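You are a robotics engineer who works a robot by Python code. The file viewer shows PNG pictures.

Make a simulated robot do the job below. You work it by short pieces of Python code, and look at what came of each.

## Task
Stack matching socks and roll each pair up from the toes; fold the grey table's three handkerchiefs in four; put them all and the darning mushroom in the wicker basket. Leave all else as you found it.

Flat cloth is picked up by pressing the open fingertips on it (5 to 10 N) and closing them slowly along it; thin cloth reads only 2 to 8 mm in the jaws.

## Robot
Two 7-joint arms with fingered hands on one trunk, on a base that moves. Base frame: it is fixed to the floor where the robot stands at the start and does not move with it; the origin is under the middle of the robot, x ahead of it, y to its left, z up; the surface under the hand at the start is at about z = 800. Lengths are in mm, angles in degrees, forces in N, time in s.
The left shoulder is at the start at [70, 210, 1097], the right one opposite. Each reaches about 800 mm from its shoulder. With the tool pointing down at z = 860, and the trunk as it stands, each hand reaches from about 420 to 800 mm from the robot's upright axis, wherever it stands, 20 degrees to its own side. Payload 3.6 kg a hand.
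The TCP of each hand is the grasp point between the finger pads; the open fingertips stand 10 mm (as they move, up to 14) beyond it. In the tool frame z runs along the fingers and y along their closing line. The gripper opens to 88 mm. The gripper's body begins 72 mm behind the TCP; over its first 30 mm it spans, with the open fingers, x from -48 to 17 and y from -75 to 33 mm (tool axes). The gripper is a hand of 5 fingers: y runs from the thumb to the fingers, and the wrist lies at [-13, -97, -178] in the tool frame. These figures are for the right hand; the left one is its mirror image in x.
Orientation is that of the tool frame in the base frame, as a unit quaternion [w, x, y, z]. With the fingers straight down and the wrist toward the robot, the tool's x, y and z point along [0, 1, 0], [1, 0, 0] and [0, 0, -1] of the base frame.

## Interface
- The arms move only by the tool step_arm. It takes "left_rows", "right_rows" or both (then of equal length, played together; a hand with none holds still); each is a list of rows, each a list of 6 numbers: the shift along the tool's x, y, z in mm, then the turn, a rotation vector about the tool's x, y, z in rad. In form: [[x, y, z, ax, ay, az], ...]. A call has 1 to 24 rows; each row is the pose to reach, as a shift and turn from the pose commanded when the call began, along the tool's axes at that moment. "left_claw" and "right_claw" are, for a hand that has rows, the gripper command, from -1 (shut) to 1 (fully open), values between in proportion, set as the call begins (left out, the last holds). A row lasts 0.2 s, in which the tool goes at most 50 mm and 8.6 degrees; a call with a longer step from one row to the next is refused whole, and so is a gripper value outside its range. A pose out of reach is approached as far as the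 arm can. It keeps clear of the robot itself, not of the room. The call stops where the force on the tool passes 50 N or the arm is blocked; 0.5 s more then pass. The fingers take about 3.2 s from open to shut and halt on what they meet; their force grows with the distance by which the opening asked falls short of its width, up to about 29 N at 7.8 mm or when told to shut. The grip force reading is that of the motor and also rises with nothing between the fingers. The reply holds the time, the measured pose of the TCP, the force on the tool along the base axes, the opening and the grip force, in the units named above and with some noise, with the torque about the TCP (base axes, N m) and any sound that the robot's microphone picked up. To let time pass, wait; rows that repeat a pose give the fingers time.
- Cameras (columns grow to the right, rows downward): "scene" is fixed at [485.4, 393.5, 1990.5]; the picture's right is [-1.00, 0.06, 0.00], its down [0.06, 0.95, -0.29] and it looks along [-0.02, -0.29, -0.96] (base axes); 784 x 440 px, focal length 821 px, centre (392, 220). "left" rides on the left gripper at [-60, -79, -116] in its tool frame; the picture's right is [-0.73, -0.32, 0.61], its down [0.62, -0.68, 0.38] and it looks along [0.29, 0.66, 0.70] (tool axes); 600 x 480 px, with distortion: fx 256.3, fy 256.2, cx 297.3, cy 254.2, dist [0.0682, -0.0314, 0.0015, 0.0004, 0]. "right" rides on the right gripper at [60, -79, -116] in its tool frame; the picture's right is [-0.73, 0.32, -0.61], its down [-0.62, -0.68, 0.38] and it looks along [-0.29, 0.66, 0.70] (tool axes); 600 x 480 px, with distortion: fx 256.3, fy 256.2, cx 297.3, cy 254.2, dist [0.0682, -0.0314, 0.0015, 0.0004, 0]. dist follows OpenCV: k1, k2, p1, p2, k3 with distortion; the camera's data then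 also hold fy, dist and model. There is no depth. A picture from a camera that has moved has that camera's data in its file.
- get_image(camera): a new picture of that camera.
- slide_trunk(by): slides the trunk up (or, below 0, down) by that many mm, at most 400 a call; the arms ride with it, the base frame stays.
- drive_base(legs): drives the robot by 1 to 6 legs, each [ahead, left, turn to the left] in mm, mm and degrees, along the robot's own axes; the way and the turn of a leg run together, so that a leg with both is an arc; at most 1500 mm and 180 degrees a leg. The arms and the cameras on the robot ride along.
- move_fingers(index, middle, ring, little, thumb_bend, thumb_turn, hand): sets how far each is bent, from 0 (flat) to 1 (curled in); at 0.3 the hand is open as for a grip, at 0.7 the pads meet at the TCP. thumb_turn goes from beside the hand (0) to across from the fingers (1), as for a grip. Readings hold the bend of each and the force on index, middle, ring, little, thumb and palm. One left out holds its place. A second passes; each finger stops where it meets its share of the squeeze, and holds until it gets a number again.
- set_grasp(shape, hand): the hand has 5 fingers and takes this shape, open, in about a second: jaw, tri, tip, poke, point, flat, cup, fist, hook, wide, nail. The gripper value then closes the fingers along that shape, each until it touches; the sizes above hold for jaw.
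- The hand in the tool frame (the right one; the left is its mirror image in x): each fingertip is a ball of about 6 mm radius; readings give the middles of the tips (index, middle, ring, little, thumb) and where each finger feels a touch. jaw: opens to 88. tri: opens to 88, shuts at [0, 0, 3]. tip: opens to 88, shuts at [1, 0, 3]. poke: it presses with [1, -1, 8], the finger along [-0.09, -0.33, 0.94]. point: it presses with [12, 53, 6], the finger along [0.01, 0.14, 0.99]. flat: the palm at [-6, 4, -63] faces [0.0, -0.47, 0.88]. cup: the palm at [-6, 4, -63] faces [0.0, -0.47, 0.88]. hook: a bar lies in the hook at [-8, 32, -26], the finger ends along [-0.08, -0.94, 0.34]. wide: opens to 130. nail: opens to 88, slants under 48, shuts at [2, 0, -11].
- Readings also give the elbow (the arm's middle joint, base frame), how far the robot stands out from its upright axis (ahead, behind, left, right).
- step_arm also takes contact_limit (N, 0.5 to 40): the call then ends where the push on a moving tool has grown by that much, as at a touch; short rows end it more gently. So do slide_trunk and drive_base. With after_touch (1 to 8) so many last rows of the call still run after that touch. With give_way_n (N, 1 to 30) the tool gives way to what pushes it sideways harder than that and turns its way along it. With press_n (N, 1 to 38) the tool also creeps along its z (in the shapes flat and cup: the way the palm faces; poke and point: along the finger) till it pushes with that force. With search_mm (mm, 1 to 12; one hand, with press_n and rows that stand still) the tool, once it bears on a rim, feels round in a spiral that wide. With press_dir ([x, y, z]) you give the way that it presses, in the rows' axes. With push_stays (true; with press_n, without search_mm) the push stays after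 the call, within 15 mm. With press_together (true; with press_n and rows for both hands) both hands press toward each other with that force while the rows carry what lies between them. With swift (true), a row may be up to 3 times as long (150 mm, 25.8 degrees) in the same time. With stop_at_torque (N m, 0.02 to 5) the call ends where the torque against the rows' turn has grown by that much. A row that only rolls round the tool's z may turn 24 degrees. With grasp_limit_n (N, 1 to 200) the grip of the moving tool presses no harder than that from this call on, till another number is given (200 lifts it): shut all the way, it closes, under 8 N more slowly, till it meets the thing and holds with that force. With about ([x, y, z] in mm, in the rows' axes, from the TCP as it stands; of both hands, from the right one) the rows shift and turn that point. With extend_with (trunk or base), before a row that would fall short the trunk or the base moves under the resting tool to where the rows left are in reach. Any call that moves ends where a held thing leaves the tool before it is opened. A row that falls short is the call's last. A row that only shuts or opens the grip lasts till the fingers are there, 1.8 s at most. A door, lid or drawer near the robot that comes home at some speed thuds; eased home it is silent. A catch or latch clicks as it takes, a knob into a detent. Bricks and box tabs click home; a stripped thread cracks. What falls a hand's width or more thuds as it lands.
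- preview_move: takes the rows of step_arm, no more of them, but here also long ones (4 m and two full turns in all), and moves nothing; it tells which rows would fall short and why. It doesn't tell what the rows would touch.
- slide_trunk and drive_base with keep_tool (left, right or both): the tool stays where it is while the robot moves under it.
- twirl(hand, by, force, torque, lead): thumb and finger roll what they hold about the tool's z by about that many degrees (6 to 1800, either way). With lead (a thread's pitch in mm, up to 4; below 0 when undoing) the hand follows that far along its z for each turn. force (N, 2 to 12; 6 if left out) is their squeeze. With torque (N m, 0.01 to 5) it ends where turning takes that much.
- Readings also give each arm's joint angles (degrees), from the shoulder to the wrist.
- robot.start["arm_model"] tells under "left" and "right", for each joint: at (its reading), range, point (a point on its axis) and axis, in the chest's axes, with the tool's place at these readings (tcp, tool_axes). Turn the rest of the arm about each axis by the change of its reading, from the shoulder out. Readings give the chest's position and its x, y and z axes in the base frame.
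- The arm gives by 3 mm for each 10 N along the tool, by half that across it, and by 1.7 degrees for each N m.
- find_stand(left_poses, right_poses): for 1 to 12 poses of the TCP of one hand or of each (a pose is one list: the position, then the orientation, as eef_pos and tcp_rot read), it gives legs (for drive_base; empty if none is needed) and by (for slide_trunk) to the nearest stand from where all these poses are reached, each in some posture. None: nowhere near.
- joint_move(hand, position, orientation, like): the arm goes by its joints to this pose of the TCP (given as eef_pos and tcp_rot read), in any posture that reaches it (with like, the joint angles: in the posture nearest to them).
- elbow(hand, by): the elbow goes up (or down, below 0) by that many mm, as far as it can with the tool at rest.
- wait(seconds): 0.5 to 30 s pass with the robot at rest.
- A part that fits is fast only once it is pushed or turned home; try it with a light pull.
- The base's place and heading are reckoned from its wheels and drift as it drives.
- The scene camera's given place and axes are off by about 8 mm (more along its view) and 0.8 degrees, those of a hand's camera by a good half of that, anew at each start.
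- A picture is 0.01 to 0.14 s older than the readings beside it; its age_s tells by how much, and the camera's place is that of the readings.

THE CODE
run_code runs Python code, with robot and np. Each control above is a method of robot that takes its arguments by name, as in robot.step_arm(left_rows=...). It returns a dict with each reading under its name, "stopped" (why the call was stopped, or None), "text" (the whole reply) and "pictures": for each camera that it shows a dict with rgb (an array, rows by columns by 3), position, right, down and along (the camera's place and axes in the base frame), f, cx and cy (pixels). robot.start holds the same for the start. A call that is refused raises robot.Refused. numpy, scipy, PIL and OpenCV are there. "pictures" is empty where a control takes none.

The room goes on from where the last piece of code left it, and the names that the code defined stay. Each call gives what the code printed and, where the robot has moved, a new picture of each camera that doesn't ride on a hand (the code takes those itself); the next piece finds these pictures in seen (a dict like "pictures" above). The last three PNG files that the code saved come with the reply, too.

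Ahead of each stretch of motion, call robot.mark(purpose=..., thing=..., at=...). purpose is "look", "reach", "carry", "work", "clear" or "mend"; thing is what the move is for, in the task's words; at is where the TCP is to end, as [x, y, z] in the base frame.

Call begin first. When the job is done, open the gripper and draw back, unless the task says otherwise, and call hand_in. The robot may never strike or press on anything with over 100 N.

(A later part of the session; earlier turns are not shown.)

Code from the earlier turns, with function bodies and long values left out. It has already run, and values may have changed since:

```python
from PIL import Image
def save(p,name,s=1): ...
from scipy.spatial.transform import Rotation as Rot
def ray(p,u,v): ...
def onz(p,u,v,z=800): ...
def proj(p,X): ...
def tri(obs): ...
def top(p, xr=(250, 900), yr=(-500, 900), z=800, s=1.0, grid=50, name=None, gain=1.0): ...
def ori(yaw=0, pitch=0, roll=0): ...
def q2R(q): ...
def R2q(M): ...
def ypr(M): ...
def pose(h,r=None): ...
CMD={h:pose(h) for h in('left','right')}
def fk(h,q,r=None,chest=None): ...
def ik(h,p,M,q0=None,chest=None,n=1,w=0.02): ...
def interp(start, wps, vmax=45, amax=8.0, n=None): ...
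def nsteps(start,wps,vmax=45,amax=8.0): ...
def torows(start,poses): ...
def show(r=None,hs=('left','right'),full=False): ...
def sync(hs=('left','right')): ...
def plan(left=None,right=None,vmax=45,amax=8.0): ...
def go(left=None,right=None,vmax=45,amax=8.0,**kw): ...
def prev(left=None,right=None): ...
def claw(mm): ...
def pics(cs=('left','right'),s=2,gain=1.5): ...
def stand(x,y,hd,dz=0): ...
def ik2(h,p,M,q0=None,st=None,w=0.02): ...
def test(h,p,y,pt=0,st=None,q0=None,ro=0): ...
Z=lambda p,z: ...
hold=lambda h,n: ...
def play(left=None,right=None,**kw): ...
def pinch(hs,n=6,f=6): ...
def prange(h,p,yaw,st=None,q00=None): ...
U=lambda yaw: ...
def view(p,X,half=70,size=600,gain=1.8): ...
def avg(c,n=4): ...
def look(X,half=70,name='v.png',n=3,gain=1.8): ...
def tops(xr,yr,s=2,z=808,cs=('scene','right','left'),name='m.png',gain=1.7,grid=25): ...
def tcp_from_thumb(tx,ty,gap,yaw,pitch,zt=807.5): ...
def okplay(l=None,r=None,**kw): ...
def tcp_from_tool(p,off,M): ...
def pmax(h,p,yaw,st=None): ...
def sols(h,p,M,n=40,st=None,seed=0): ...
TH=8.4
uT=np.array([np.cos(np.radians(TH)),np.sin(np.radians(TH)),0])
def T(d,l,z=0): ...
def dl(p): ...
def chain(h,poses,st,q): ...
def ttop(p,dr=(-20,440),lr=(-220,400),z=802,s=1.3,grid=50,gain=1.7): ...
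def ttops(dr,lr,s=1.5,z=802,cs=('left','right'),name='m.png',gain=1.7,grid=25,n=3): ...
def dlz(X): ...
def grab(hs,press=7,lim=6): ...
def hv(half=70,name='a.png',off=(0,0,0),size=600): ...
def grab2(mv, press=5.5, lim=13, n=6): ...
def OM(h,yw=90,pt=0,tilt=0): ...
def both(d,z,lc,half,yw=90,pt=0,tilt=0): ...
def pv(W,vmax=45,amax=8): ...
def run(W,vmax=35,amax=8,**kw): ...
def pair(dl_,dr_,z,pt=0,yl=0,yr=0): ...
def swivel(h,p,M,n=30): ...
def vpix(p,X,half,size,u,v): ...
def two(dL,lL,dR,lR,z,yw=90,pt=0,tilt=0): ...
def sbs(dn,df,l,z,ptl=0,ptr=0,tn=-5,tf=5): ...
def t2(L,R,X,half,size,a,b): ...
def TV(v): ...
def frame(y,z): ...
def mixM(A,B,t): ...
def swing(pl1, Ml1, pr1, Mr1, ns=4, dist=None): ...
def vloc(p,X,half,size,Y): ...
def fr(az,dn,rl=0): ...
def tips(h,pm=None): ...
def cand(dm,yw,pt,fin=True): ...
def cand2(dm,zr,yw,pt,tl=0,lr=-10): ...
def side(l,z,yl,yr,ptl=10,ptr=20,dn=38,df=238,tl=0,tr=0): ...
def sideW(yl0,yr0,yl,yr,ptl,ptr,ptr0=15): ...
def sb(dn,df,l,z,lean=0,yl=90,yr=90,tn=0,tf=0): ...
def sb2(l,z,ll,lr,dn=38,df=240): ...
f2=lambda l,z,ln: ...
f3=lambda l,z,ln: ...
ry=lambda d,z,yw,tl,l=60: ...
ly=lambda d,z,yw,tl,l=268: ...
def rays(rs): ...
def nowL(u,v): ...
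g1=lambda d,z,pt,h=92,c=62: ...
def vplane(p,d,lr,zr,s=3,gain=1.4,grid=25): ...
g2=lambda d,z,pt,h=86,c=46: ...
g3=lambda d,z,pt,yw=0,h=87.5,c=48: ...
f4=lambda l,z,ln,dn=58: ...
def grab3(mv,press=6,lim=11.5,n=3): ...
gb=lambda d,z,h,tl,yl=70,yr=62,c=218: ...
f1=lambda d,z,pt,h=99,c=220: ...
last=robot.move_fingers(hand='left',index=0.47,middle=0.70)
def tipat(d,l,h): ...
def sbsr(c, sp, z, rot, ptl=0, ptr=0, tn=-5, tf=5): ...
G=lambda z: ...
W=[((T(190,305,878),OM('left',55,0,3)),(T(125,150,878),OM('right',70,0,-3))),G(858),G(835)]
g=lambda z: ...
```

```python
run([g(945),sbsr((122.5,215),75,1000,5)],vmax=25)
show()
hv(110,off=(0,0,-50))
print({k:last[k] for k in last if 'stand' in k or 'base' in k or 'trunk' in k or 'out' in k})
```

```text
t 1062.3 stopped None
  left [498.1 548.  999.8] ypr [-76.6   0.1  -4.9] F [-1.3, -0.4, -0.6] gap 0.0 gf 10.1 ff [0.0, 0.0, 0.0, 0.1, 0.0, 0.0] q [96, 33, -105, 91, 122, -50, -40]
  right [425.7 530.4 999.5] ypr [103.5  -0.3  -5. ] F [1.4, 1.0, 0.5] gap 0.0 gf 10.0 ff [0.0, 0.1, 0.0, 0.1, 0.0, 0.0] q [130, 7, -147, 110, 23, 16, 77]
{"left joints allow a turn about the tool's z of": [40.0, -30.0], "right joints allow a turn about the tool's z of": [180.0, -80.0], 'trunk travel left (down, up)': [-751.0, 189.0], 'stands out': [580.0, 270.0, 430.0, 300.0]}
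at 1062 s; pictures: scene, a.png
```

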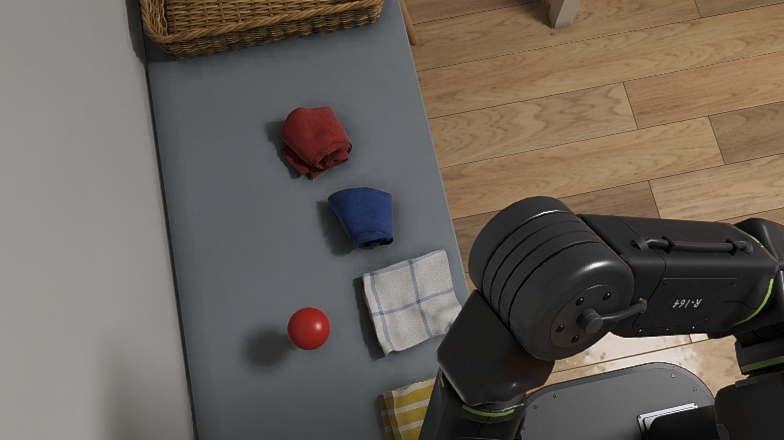

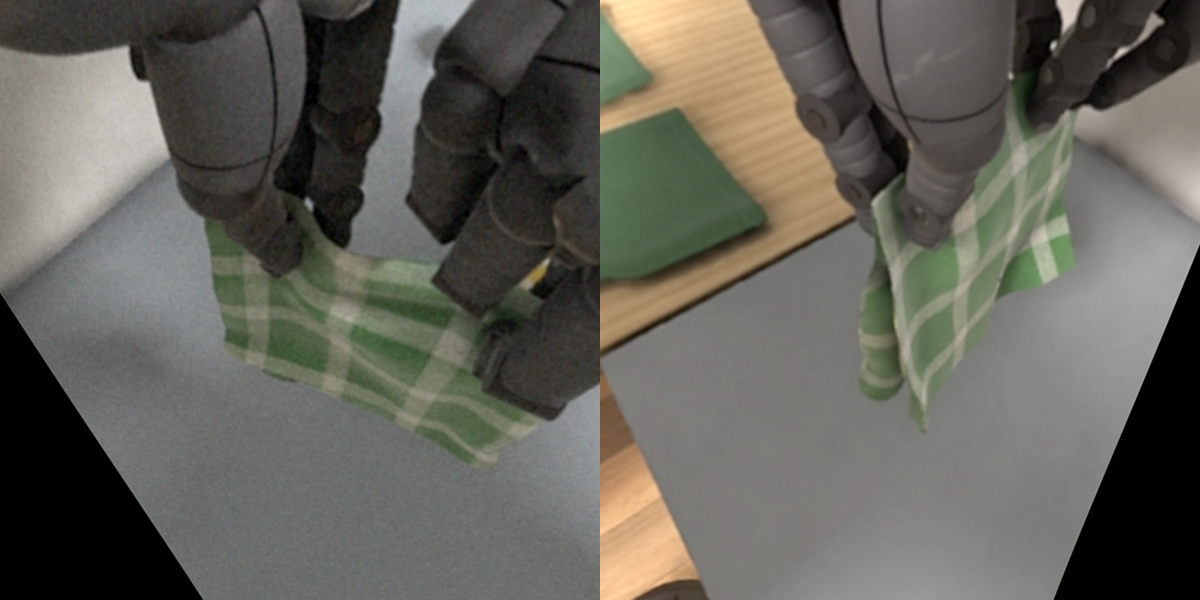

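```python
print(last['text'][:1500])
Bcur=(-308,185,0.0)
def virt(ps,B):
    # pose given in table-fixed base coords -> same pose relative to the robot as it stands now
    R=Rot.from_euler('z',Bcur[2]-B[2],degrees=True).as_matrix()
    p,M=ps; return (T(Bcur[0],Bcur[1],0)+R@(p-T(B[0],B[1],0)),R@M)
def vw(W,B): return [(virt(a,B),virt(b,B)) for a,b in W]
def sweepL(dn,l0,l1,zf=807,rot=0):
    s=lambda l,z,ln: sbsr((dn,l),75,z,rot,ln,-ln,-5,5)
    return [s(l0,1030,0),s(l0,zf+130,0),s(l0+15,zf+108,-5),s((l0+l1)/2+10,zf+85,-10),s(l1,zf+20,-10)]
for B in [(-308,-580,0),(-308,-620,0),(-300,-580,-12),(-280,-600,-10)]:
    for dn in (100,225):
        print(B,dn,pv([sbsr((122.5,215),75,1030,5)]+vw(sweepL(dn,-810,-700),B)))
```

```text
time_s: 1062.3
left_eef_pos: [498.1, 548.0, 999.8]
left_tcp_rot: [0.004, 0.992, 0.117, -0.043]
left_force: [-1.3, -0.4, -0.6]
left_wrist_torque: [-0.05, -0.02, 0.04]
left_finger_gap: 0.0
left_finger_force: 10.1
left_shape: tri
left_bend: [0.7, 0.72, 1.0, 1.0, 0.68, 1.0]
left_finger forces: [0.0, 0.0, 0.0, 0.1, 0.0, 0.0]
left_fingertips: [[-9.9, 1.1, 3.7], [7.6, -0.1, 2.2], [20.9, -2.9, -54.9], [30.9, -4.5, -60.2], [-1.5, -11.4, 3.3]]
left_joint angles: [95.7, 33.4, -104.8, 90.9, 121.7, -49.9, -39.6]
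left_elbow: [285.0, 839.0, 1235.0]
right_eef_pos: [425.7, 530.4, 999.5]
right_tcp_rot: [0.043, -0.117, 0.992, 0.008]
right_force: [1.4, 1.0, 0.5]
right_wrist_torque: [-0.09, 0.05, 0.02]
right_finger_gap: 0.0
right_finger_force: 10.0
right_shape: tri
right_bend: [0.7, 0.7, 1.0, 1.0, 0.7, 1.0]
right_finger forces: [0.0, 0.1, 0.0, 0.1, 0.0, 0.0]
right_fingertips: [[7.0, 0.3, 2.5], [-6.5, 1.3, 4.5], [-21.4, -3.1, -54.8], [-31.2, -4.2, -59.0], [-1.5, -10.2, 4.1]]
right_joint angles: [129.9, 7.2, -146.6, 109.5, 23.3, 16.4, 76.7]
right_elbow: [353.0, 254.0, 1393.0]
left joints allow a turn about the tool's z of: [40.0, -30.0]
right joints allow a turn about the tool's z of: [180.0, -80.0]
trunk travel left (down, up): [-751.0, 189.0]
robot x, y, heading: [3.2, 438.2, 8.5]
stands out: [580.0, 270.0, 430.0, 300.0]
chest position: [5.6, 436.9, 1214.6]
chest axes: [[0.9885, 0.1514, -0.0035], [-0.1514, 0.9885, -0.0006], [0.0034, 0.0011, 1.0]]
(-308, -580, 0) 100 ['every row is in reach']
(-308, -580, 0) 225 ['left hand would fall short: row 7, 8, 9, 10, 11, 12, 13, 14, 15, 16 (row 7: the arm is stretched; short by 37.0 mm and 1.0 degrees; the last pose is in reach with the tru']
(-308, -620, 0) 100 ['every row is in reach']
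(-308, -620, 0) 225 ['left hand would fall short: row 6, 7, 8, 9, 10, 11, 12, 13, 14, 15 (row 6: the arm is stretched; short by 11.0 mm and 0.0 degrees; the last pose is in reach with the trun']
(-300, -580, -12) 100 ['every row is in reach']
(-300, -580, -12) 225 ['left hand would fall short: row 6, 7, 8, 9, 10 (row 6: the arm is stretched; short by 12.0 mm and 0.0 degrees; another posture of the arm reaches the last pose; with exte']
(-280, -600, -10) 100 ['every row is in reach']
(-280, -600, -10) 225 ['every row is in reach']
at 1062 s; pictures: scene
```

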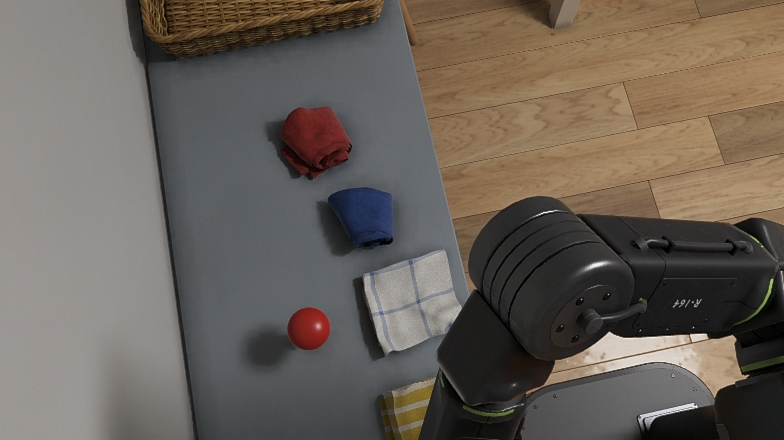

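```python
for B in [(-300,-620,0),(-300,-610,-6)]:
    for dn in (85,210,220):
        print(B,dn,pv([sbsr((122.5,215),75,1045,0)]+vw(sweepL(dn,-810,-700),B)))
def bpos():
    x,y,h=last['robot x, y, heading']; q=dl(np.array([x,y,0.])); return (float(q[0]),float(q[1]),h-TH)
print(bpos())
print(pv([sbsr((135,190),75,1045,0)]))
```

```text
(-300, -620, 0) 85 ['every row is in reach']
(-300, -620, 0) 210 ['left hand would fall short: row 8, 9, 10, 11, 12, 13, 14, 15, 16 (row 8: the arm is stretched; short by 30.0 mm and 0.0 degrees; the last pose is in reach with the trunk ']
(-300, -620, 0) 220 ['left hand would fall short: row 8, 9, 10, 11, 12, 13, 14, 15, 16 (row 8: the arm is stretched; short by 40.0 mm and 0.0 degrees; the last pose is in reach with the trunk ']
(-300, -610, -6) 85 ['every row is in reach']
(-300, -610, -6) 210 ['left hand would fall short: row 7, 8, 9, 10, 11 (row 7: the arm is stretched; short by 6.0 mm and 0.0 degrees; another posture of the arm reaches the last pose; with exte']
(-300, -610, -6) 220 ['left hand would fall short: row 7, 8, 9, 10, 11, 12 (row 7: the arm is stretched; short by 17.0 mm and 0.0 degrees; the last pose is in reach with the trunk moved by -50.']
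(-308.1, 185.2, 0.09999999999999964)
['every row is in reach']
at 1062 s; pictures: scene
```

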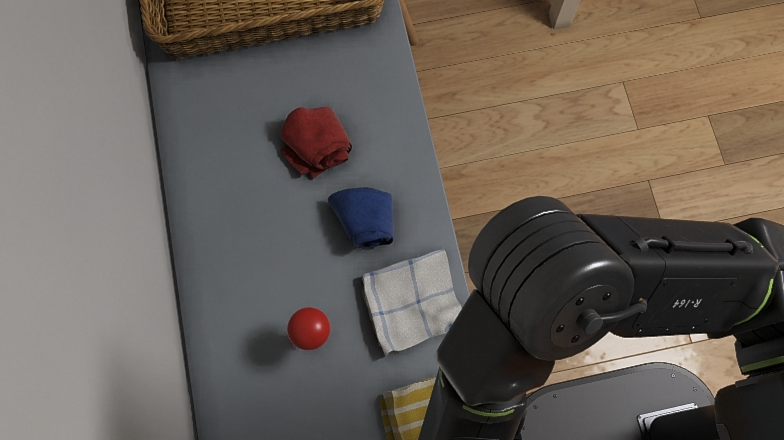

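```python
def virt(ps,B):
    R=Rot.from_euler('z',Bcur[2]-B[2],degrees=True).as_matrix()
    p,M=ps; return (T(Bcur[0],Bcur[1],0)+R@(p-T(B[0],B[1],0))-np.array([0,0,B[3] if len(B)>3 else 0]),R@M)
def pvl(W,vmax=45,amax=8):
    l,r=plan([w[0] for w in W],[w[1] for w in W],vmax,amax)
    st=int(np.ceil(len(l)/24)); t=prev(l[::-1][::st][::-1],r[::-1][::st][::-1])
    return len(l[::st]),[x[:260] for x in t.split('\n') if 'fingertips' not in x]
for B in [(-300,-620,0,-60),(-300,-620,0,-120),(-295,-615,-8,-60),(-290,-615,-10,0)]:
    for dn in (85,215):
        print(B,dn,pvl(vw(sweepL(dn,-810,-700)[1:],B)))
```

```text
(-300, -620, 0, -60) 85 (11, ['every row is in reach'])
(-300, -620, 0, -60) 215 (11, ['left hand would fall short: row 6, 7, 8 (row 6: joint 2 at its end (1 is at the shoulder); short by 36.0 mm and 1.0 degrees; another posture of the arm reaches the last pose; with extend_with the robot looks for a place from which the rows are in reach)'])
(-300, -620, 0, -120) 85 (11, ['every row is in reach'])
(-300, -620, 0, -120) 215 (11, ['left hand would fall short: row 6, 7 (row 6: the arm is stretched; short by 35.0 mm and 1.0 degrees; another posture of the arm reaches the last pose; with extend_with the robot looks for a place from which the rows are in reach)'])
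(-295, -615, -8, -60) 85 (9, ['every row is in reach'])
(-295, -615, -8, -60) 215 (10, ['every row is in reach'])
(-290, -615, -10, 0) 85 (9, ['every row is in reach'])
(-290, -615, -10, 0) 215 (9, ['every row is in reach'])
at 1062 s; pictures: scene
```

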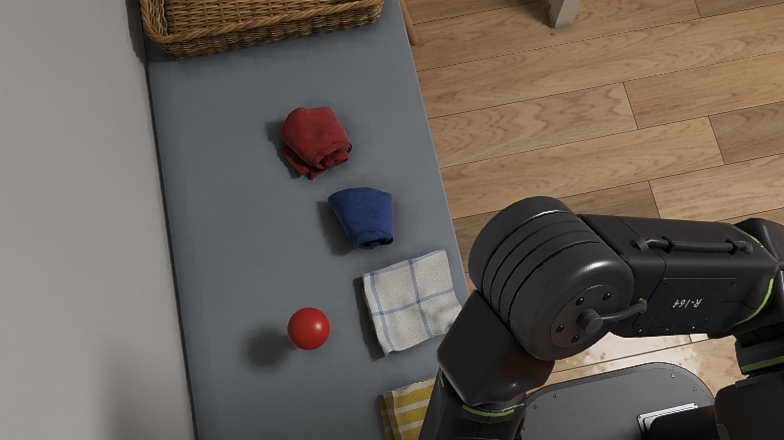

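```python
B=(-295,-615,-10,0)
W=vw([sbsr((160,-715),75,1045,0)],B)
print(pv(W))
robot.mark(purpose='carry',thing='green handkerchief',at=T(160,-715,1045).tolist())
run(W,vmax=25)
def goto(B,split=110):
    global last
    b=bpos(); dphi=B[2]-b[2]
    dv=np.array([B[0]-b[0],B[1]-b[1]])
    def loc(v,a): a=np.radians(a); return np.array([v[0]*np.cos(a)+v[1]*np.sin(a),-v[0]*np.sin(a)+v[1]*np.cos(a)])
    def arc(v,a0,dp):
        w=loc(v,a0+dp/2); k=1 if abs(dp)<1e-3 else np.radians(dp/2)/np.sin(np.radians(dp/2))
        return [float(w[0]*k),float(w[1]*k),float(dp)]
    n=np.linalg.norm(dv)
    if abs(dphi)<2 or n<split*1.6: legs=[arc(dv,b[2],dphi)]
    elif abs(b[2])<abs(B[2]): legs=[arc(dv*(1-split/n),b[2],0),arc(dv*split/n,b[2],dphi)]
    else: legs=[arc(dv*split/n,b[2],dphi),arc(dv*(1-split/n),B[2],0)]
    print(np.round(legs,1).tolist())
    last=robot.drive_base(legs=legs); sync(); print(last['stopped'],np.round(bpos(),1))
goto(B)
show()
pics(s=1.6,gain=1.5)
```

```text
['every row is in reach']
[[10.2, -690.2, 0.0], [11.3, -109.6, -10.1]]
None [-293.4 -626.5   -9.2]
t 1069.5 stopped None
  left [ 675.2 -376.6 1045.3] ypr [-81.2   0.   -5.1] F [-1.9, -0.9, -0.3] gap 0.0 gf 10.1 ff [0.0, 0.1, 0.1, 0.0, 0.0, 0.0] q [99, 24, -103, 81, 124, -52, -34]
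  right [ 600.1 -387.9 1044.9] ypr [98.7 -0.1 -5.1] F [2.2, 0.8, 0.6] gap 0.0 gf 10.4 ff [0.1, 0.1, 0.0, 0.1, 0.0, 0.1] q [133, 16, -147, 104, 5, 32, 86]
at 1070 s; pictures: scene, left.png, right.png
```

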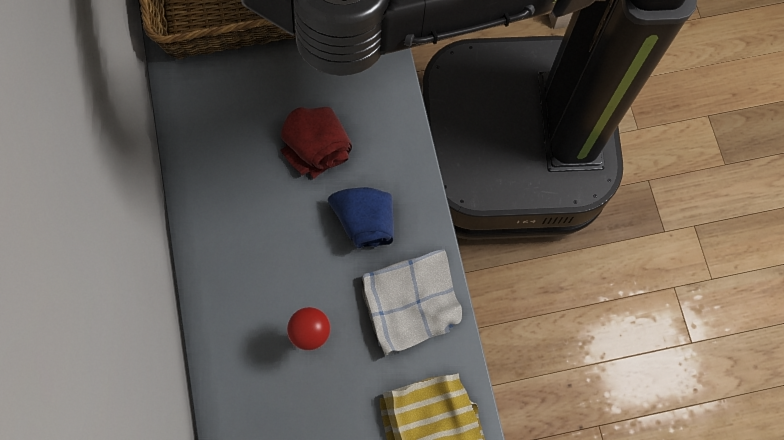

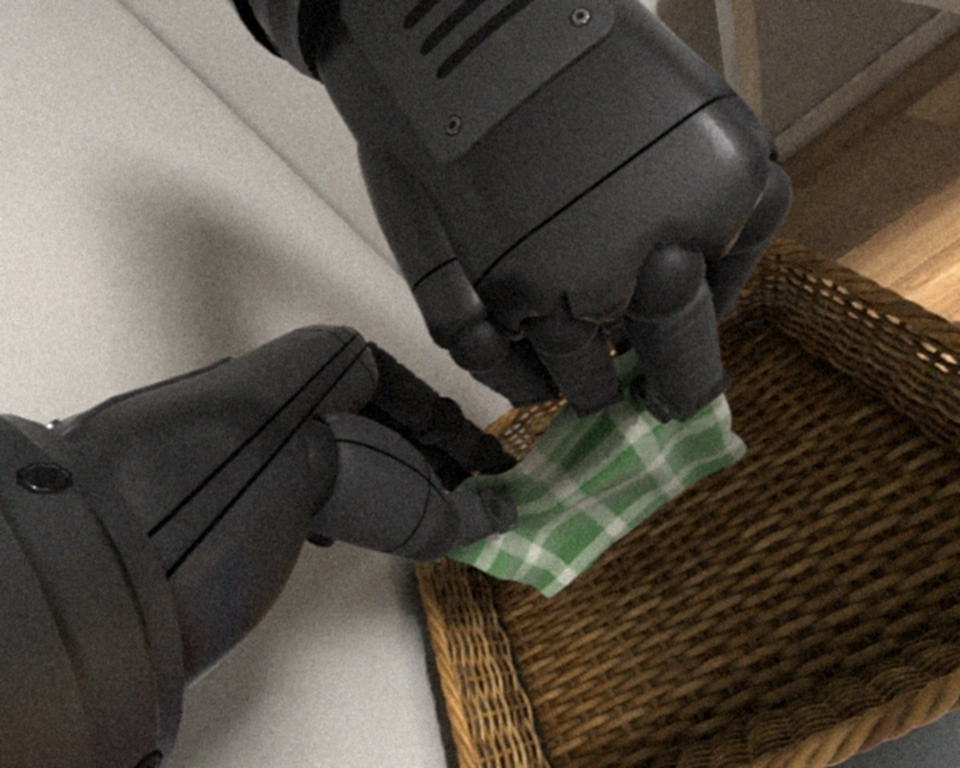

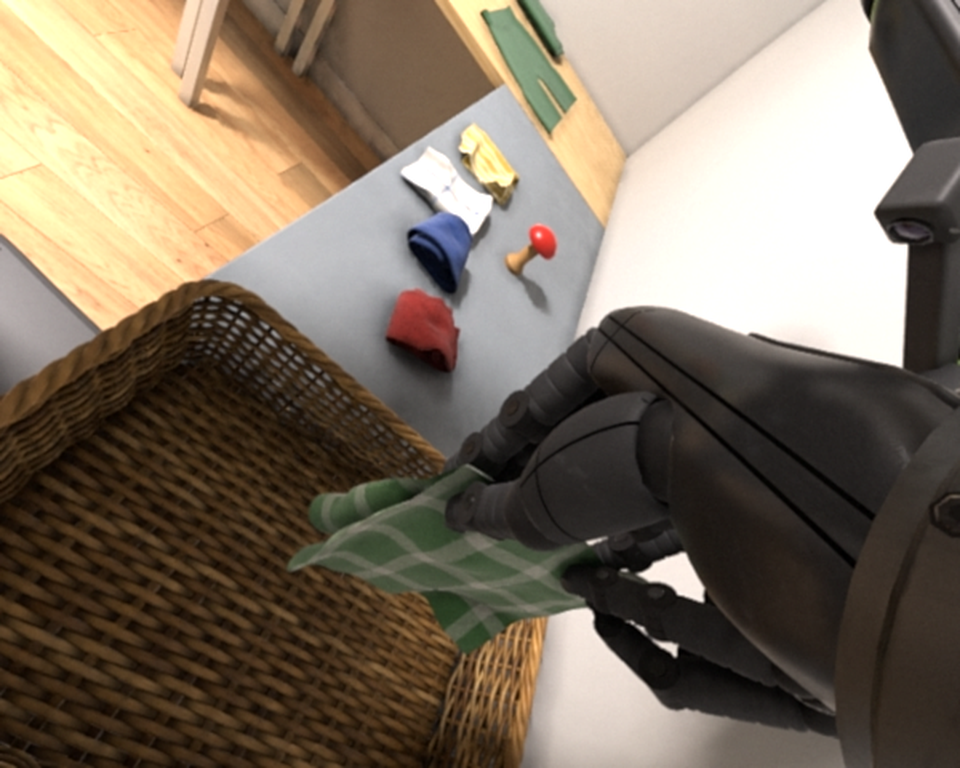

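```python
Lp,Rp=avg('left',6),avg('right',6)
print(dlz(np.array(Lp['position'])),dlz(np.array(Rp['position'])))
a=np.hstack([ttop(p,(-10,440),(-950,-540),808,1.7,25,2.4) for p in (Lp,Rp)])
b=np.hstack([ttop(p,(-10,440),(-950,-540),900,1.7,25,2.0) for p in (Lp,Rp)])
Image.fromarray(a).save('a.png');Image.fromarray(b).save('b.png')
```

```text
[ 188.  -641.3 1166.8] [  92.2 -799.4 1155.6]
at 1070 s; pictures: a.png, b.png
```

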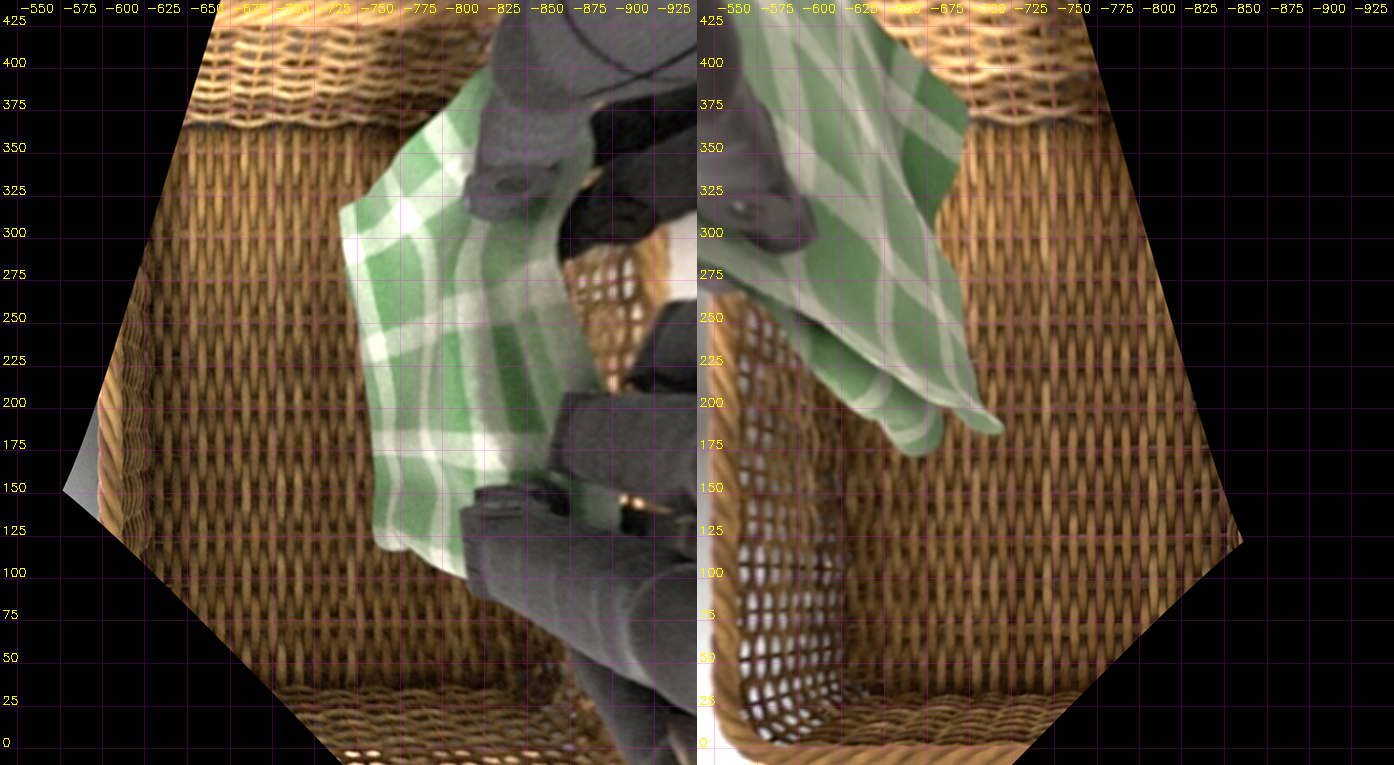

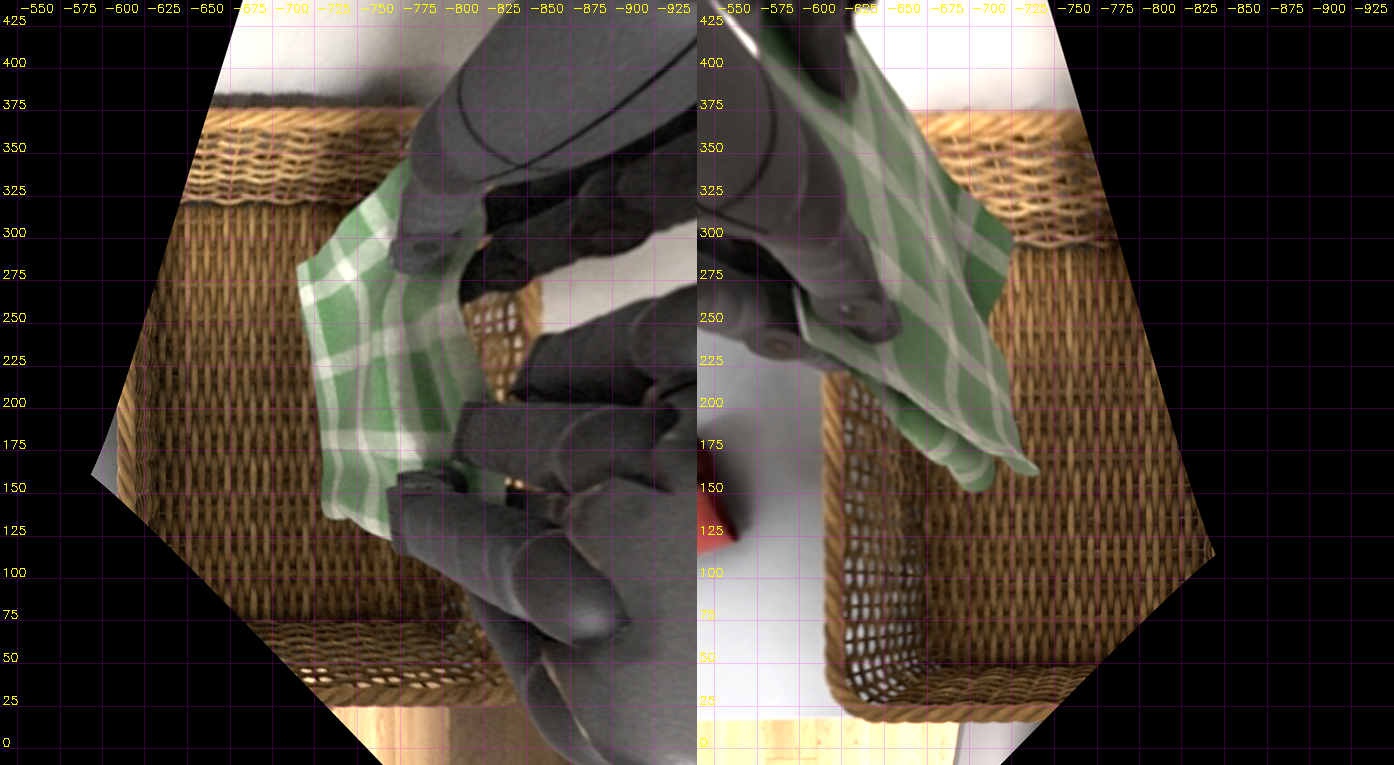

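```python
sk=lambda dn,l,z,ln=0,sp=75: sbsr((dn,l),sp,z,0,ln,-ln,-5,5)
W1=[sk(205,-790,1030),sk(220,-818,985),sk(220,-824,934)]
W2=[sk(220,-818,921,-2),sk(220,-785,910,-5),sk(220,-707,829,-10)]
print(pvl(W1+W2))
if 'every' in pvl(W1+W2)[1][0]:
    robot.mark(purpose='carry',thing='green handkerchief',at=W2[-1][1][0].tolist())
    run(W1,vmax=22)
    show()
    hv(120,off=(0,0,-60))
    ttops((100,400),(-900,-600),s=2,z=808,gain=2.4)
```

```text
(11, ['left hand would fall short: row 6 (row 6: the arm is stretched; short by 9.0 mm and 0.0 degrees; another posture of the arm reaches the last pose; with extend_with the robot looks for a place from which the rows are in reach)'])
at 1070 s; pictures: scene
```

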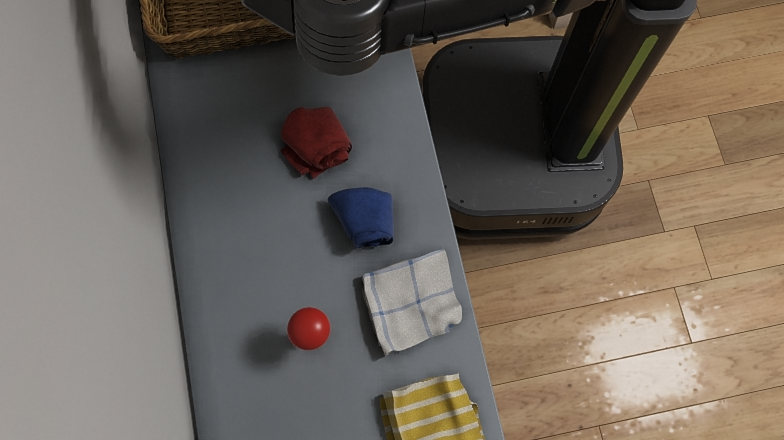

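```python
W1=[sk(200,-790,1030,-2),sk(213,-818,985,-5),sk(213,-824,934,-6)]
W2=[sk(213,-818,921,-6),sk(215,-785,910,-7),sk(217,-707,829,-10)]
t=pvl(W1+W2);print(t)
if 'every' in t[1][0]:
    robot.mark(purpose='carry',thing='green handkerchief',at=W2[-1][1][0].tolist())
    run(W1,vmax=22)
    show()
    hv(120,off=(0,0,-60))
    ttops((100,400),(-900,-600),s=2,z=808,gain=2.4)
```

```text
(11, ['every row is in reach'])
t 1072.8 stopped None
  left [ 740.9 -474.9  933.6] ypr [-81.   -5.9  -5.3] F [-2.2, -0.3, -0.4] gap 0.0 gf 9.7 ff [0.0, 0.0, 0.0, 0.0, 0.1, 0.0] q [80, -3, -96, 34, 128, -54, -58]
  right [ 665.8 -485.1  933.8] ypr [98.   5.8 -5.2] F [2.3, 1.0, 1.0] gap 0.0 gf 9.7 ff [0.0, 0.0, 0.0, 0.0, 0.1, 0.0] q [106, 31, -132, 86, -36, 41, 100]
at 1073 s; pictures: scene, a.png, m.png
```

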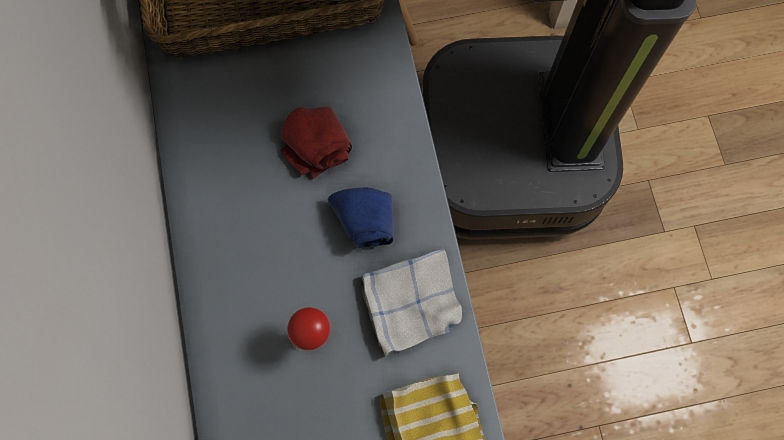

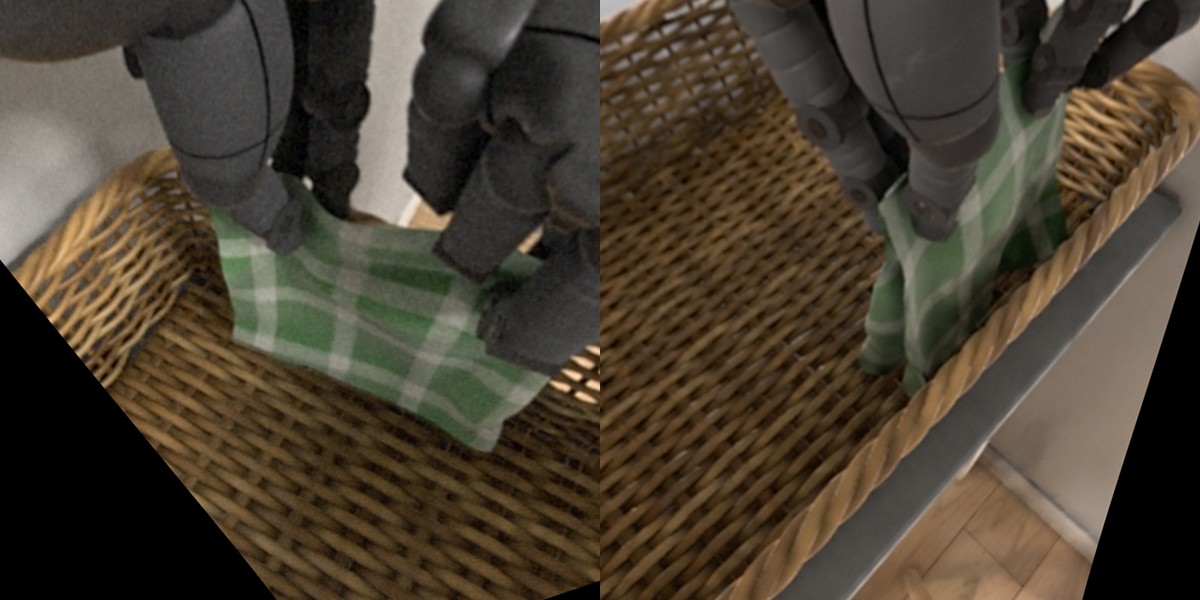

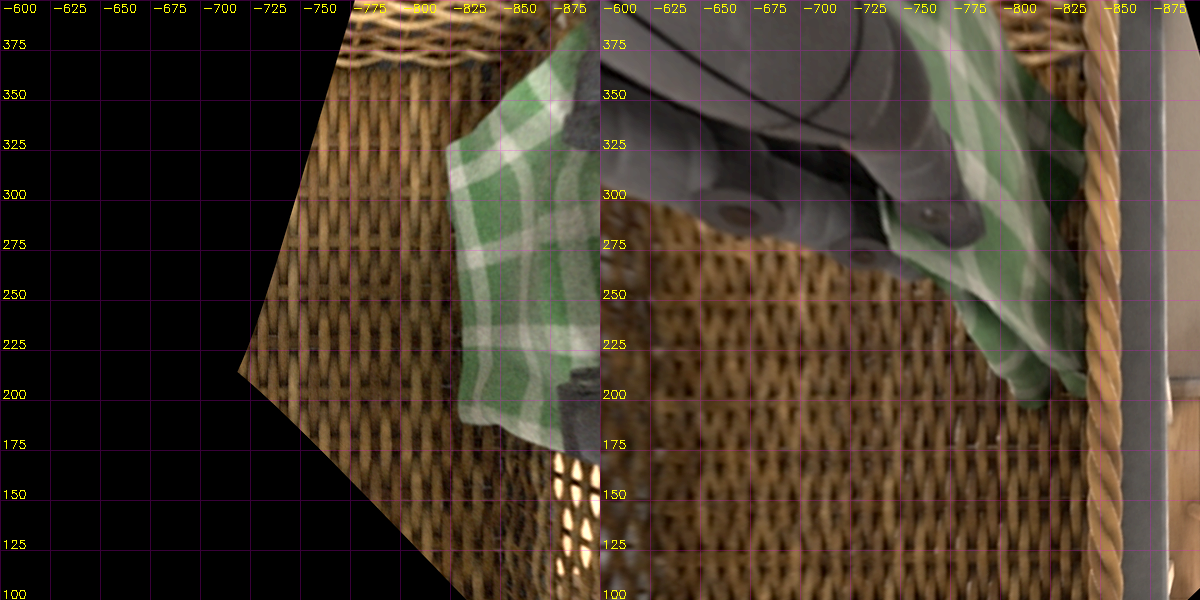

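```python
run([sk(213,-820,916,-6),sk(215,-785,904,-7),sk(216,-755,878,-8)],vmax=10)
show()
hv(120,off=(0,0,-40))
ttops((150,380),(-900,-650),s=2.4,z=808,gain=2.4)
```

```text
t 1076.4 stopped None
  left [ 733.1 -402.9  878.6] ypr [-80.7  -7.7  -5. ] F [-1.3, 0.5, -0.3] gap 0.0 gf 10.3 ff [0.0, 0.0, 0.0, 0.0, 0.0, 0.0] q [73, 11, -94, 47, 126, -49, -63]
  right [ 659.9 -415.2  878.2] ypr [97.6  8.3 -4.8] F [1.4, 0.3, 0.9] gap 0.0 gf 10.0 ff [0.0, 0.0, 0.0, 0.0, 0.0, 0.0] q [98, 19, -132, 81, -41, 33, 109]
at 1076 s; pictures: scene, a.png, m.png
```

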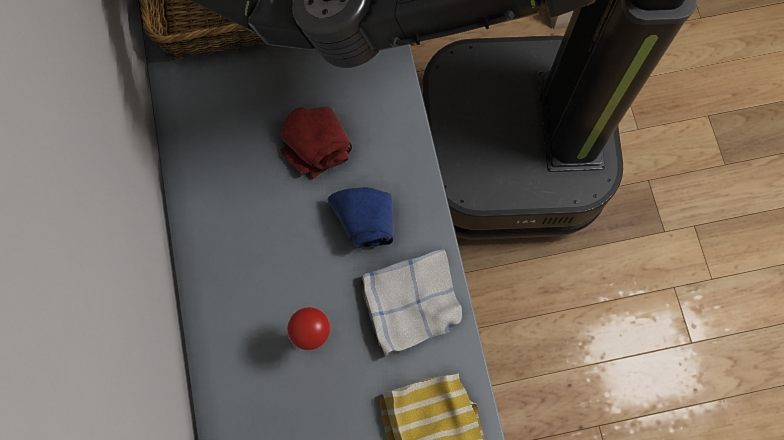

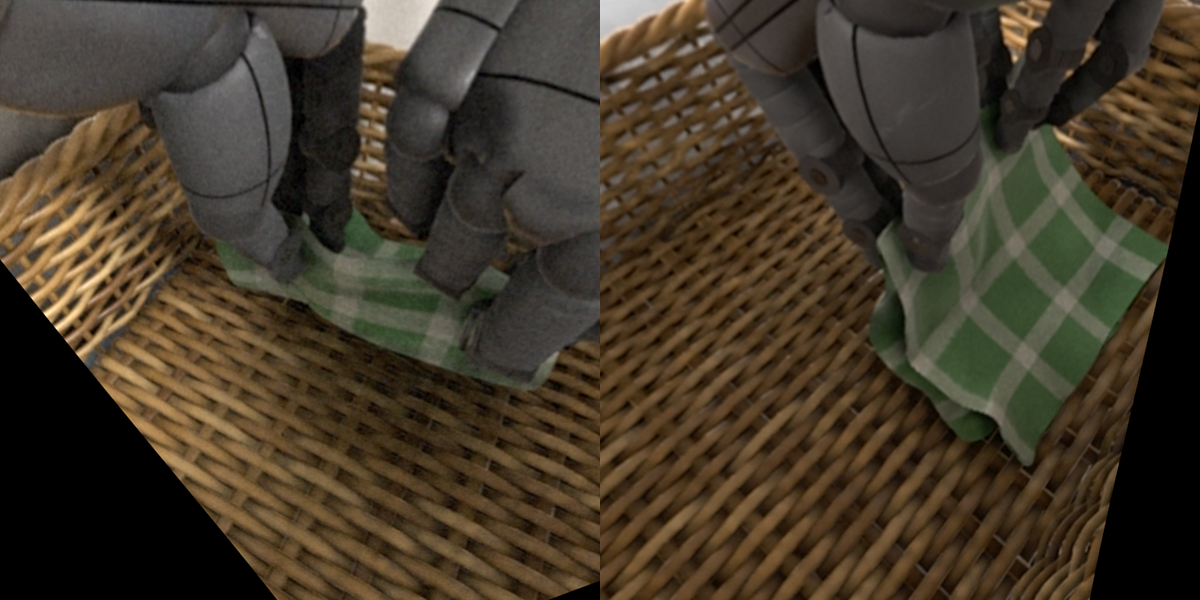

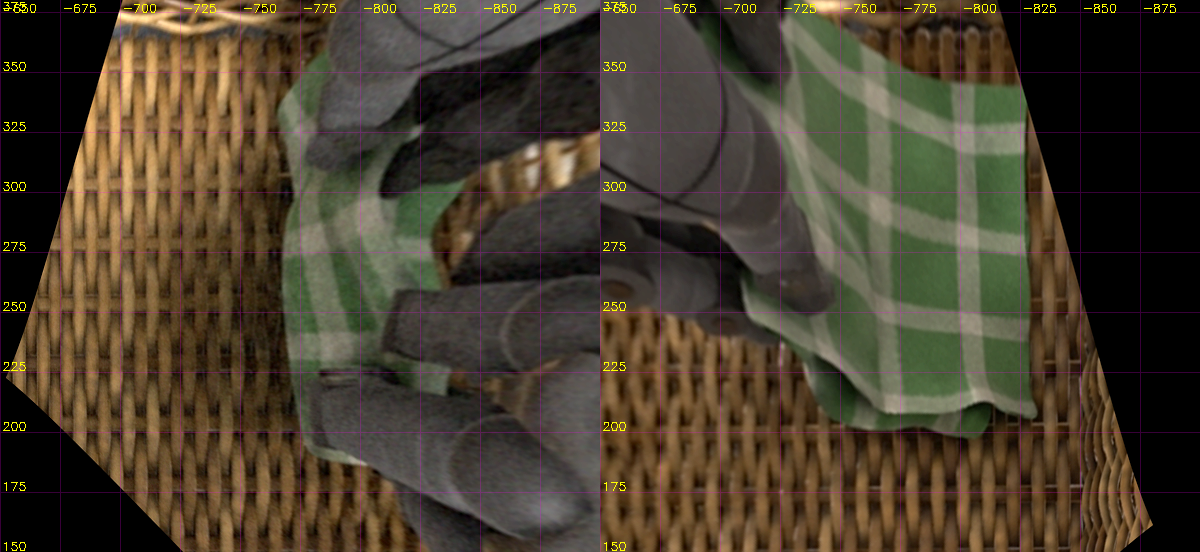

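```python
run([sk(217,-728,852,-9),sk(217,-708,830,-10)],vmax=10)
show()
hv(120,off=(0,0,0))
```

```text
t 1078.3 stopped None
  left [ 727.2 -357.8  829.6] ypr [-81.1 -10.2  -5. ] F [-0.8, -0.2, -0.3] gap 0.0 gf 10.0 ff [0.0, 0.0, 0.0, 0.0, 0.1, 0.0] q [68, 15, -92, 44, 131, -50, -75]
  right [ 653.4 -368.2  830.4] ypr [97.6  9.8 -5. ] F [1.5, -0.3, 1.1] gap 0.0 gf 9.9 ff [0.0, 0.0, 0.0, 0.0, 0.0, 0.1] q [91, 11, -130, 74, -48, 31, 116]
at 1078 s; pictures: scene, a.png
```

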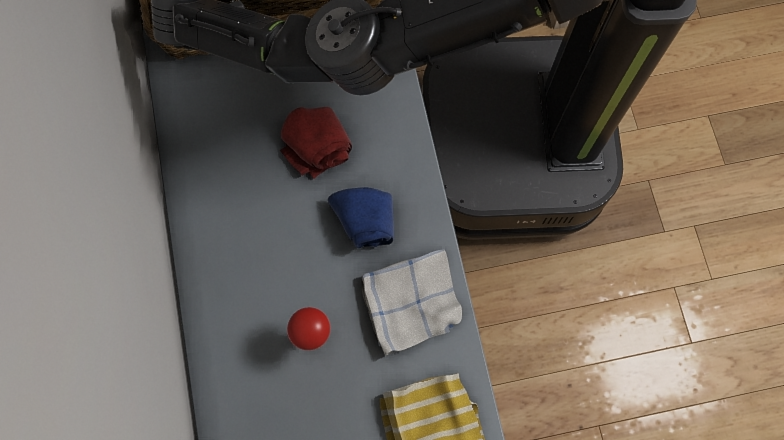

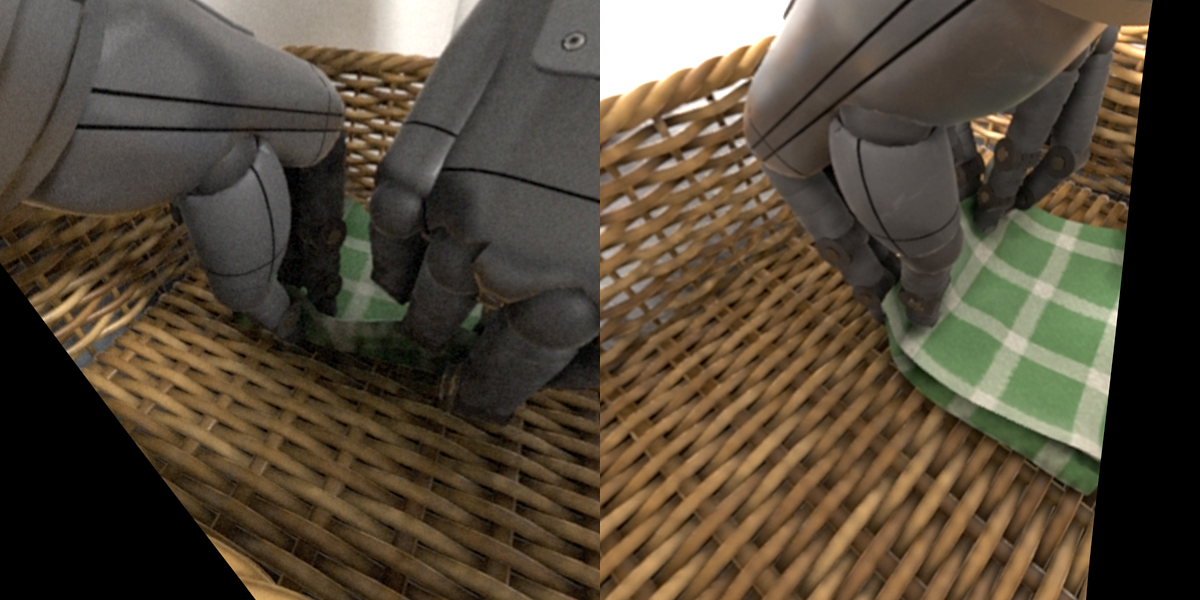

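```python
robot.mark(purpose='clear',thing='green handkerchief',at=T(217,-700,885).tolist())
a=sk(217,-704,826,-10); b=sk(217,-693,826,-10); c=sk(217,-697,882,-8)
l=interp(CMD['left'],[a[0],b[0],b[0],c[0]],n=[2,4,2,4]); r=interp(CMD['right'],[a[1],b[1],b[1],c[1]],n=[2,4,2,4])
okplay(l,r,lc=claw(32),rc=claw(32))
show()
hv(120,off=(0,0,-30))
ttops((150,380),(-900,-650),s=2.4,z=808,gain=2.4)
```

```text
t 1082.0 stopped None
  left [ 725.  -347.1  881.8] ypr [-80.6  -7.9  -4.7] F [-0.6, 1.3, -1.3] gap 32.3 gf 0.0 ff [0.0, 0.0, 0.0, 0.1, 0.1, 0.1] q [74, 21, -94, 57, 126, -49, -63]
  right [ 651.3 -357.6  881.8] ypr [97.3  8.1 -5.4] F [0.8, 0.1, 0.6] gap 33.8 gf 0.0 ff [0.1, 0.1, 0.0, 0.1, 0.0, 0.2] q [92, 16, -121, 80, -59, 36, 126]
at 1082 s; pictures: scene, a.png, m.png
```

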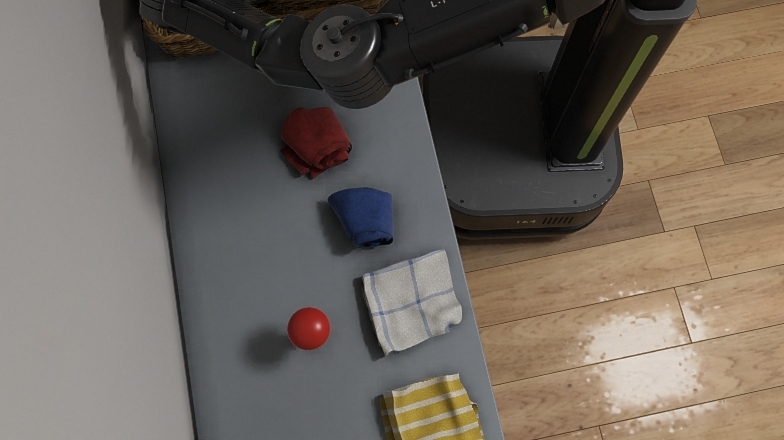

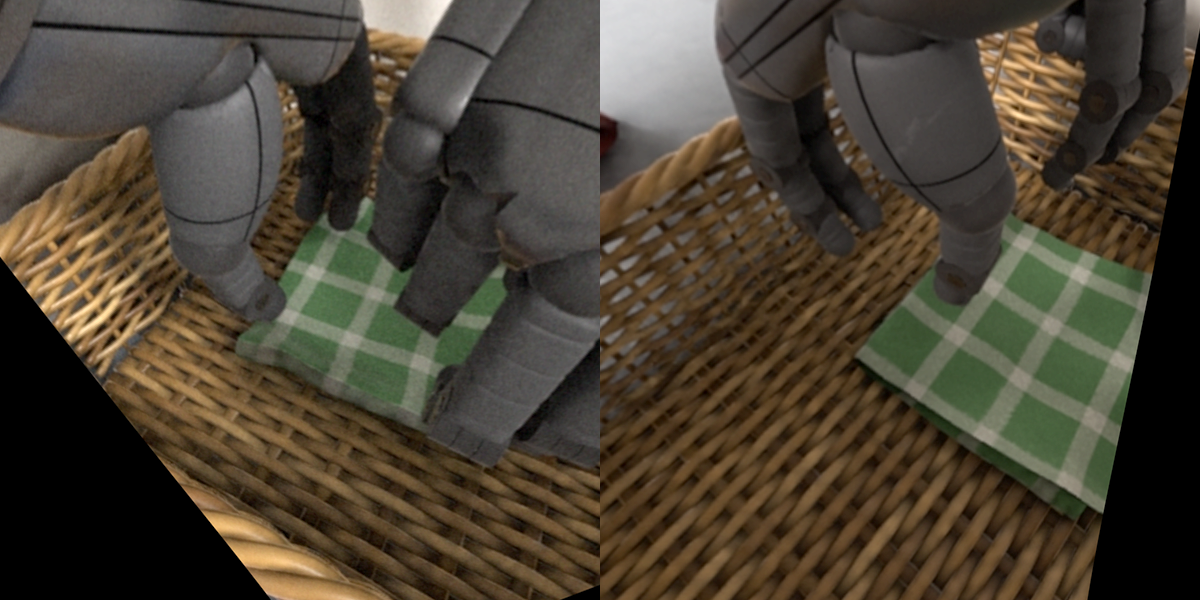

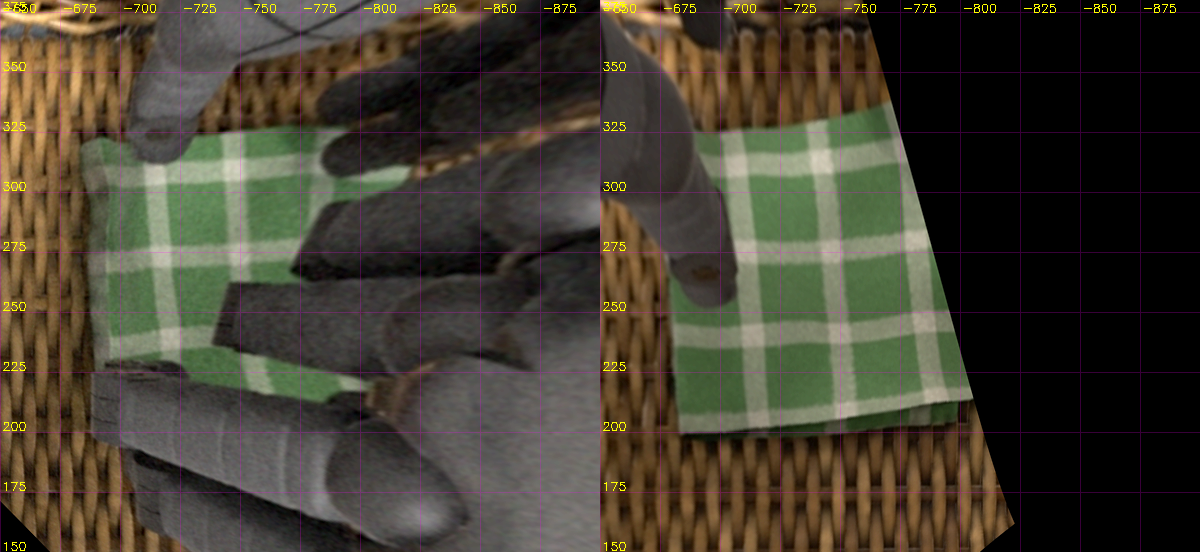

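```python
Bcur=bpos(); By=(-322,45,0,0)
W=[sk(205,-705,945,-4)]+vw([sk(75,70,960,0)],By)
print(pvl(W))
robot.mark(purpose='reach',thing='yellow handkerchief',at=T(45,70,900).tolist())
run(W,vmax=35)
show()
ttops((0,400),(-900,-600),s=2.0,z=808,gain=2.4,name='b.png')
goto(By)
show()
ttops((-20,200),(-100,140),s=3,z=804,gain=1.7)
hv(110,off=tuple(T(85,30,805)-CMD['right'][0]))
```

```text
(5, ['every row is in reach'])
t 1084.4 stopped None
  left [ 608.8 -343.5  960.5] ypr [-90.8  -0.2  -5.2] F [-0.2, 0.5, -1.0] gap 32.3 gf 0.0 ff [0.0, 0.0, 0.0, 0.0, 0.0, 0.0] q [91, 34, -105, 96, 118, -47, -41]
  right [ 532.8 -343.5  960.3] ypr [89.5 -0.  -4.8] F [0.6, -0.1, 0.5] gap 33.8 gf 0.1 ff [0.0, 0.0, 0.0, 0.1, 0.0, 0.1] q [121, 15, -139, 118, -71, 6, 166]
[[-13.5, 109.3, 9.2], [-23.9, 561.6, 0.0]]
None [-3.198e+02  5.210e+01 -3.000e-01]
t 1088.8 stopped None
  left [476.7 398.4 960.4] ypr [-81.8  -0.1  -5.2] F [-1.0, 0.3, -0.4] gap 32.3 gf 0.1 ff [0.1, 0.1, 0.0, 0.0, 0.0, 0.0] q [91, 34, -105, 96, 118, -47, -41]
  right [401.4 386.8 960.3] ypr [98.4 -0.1 -4.7] F [0.7, 0.0, 1.0] gap 33.8 gf 0.0 ff [0.0, 0.0, 0.0, 0.1, 0.1, 0.0] q [121, 15, -139, 118, -71, 6, 166]
at 1089 s; pictures: scene, b.png, m.png, a.png
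```

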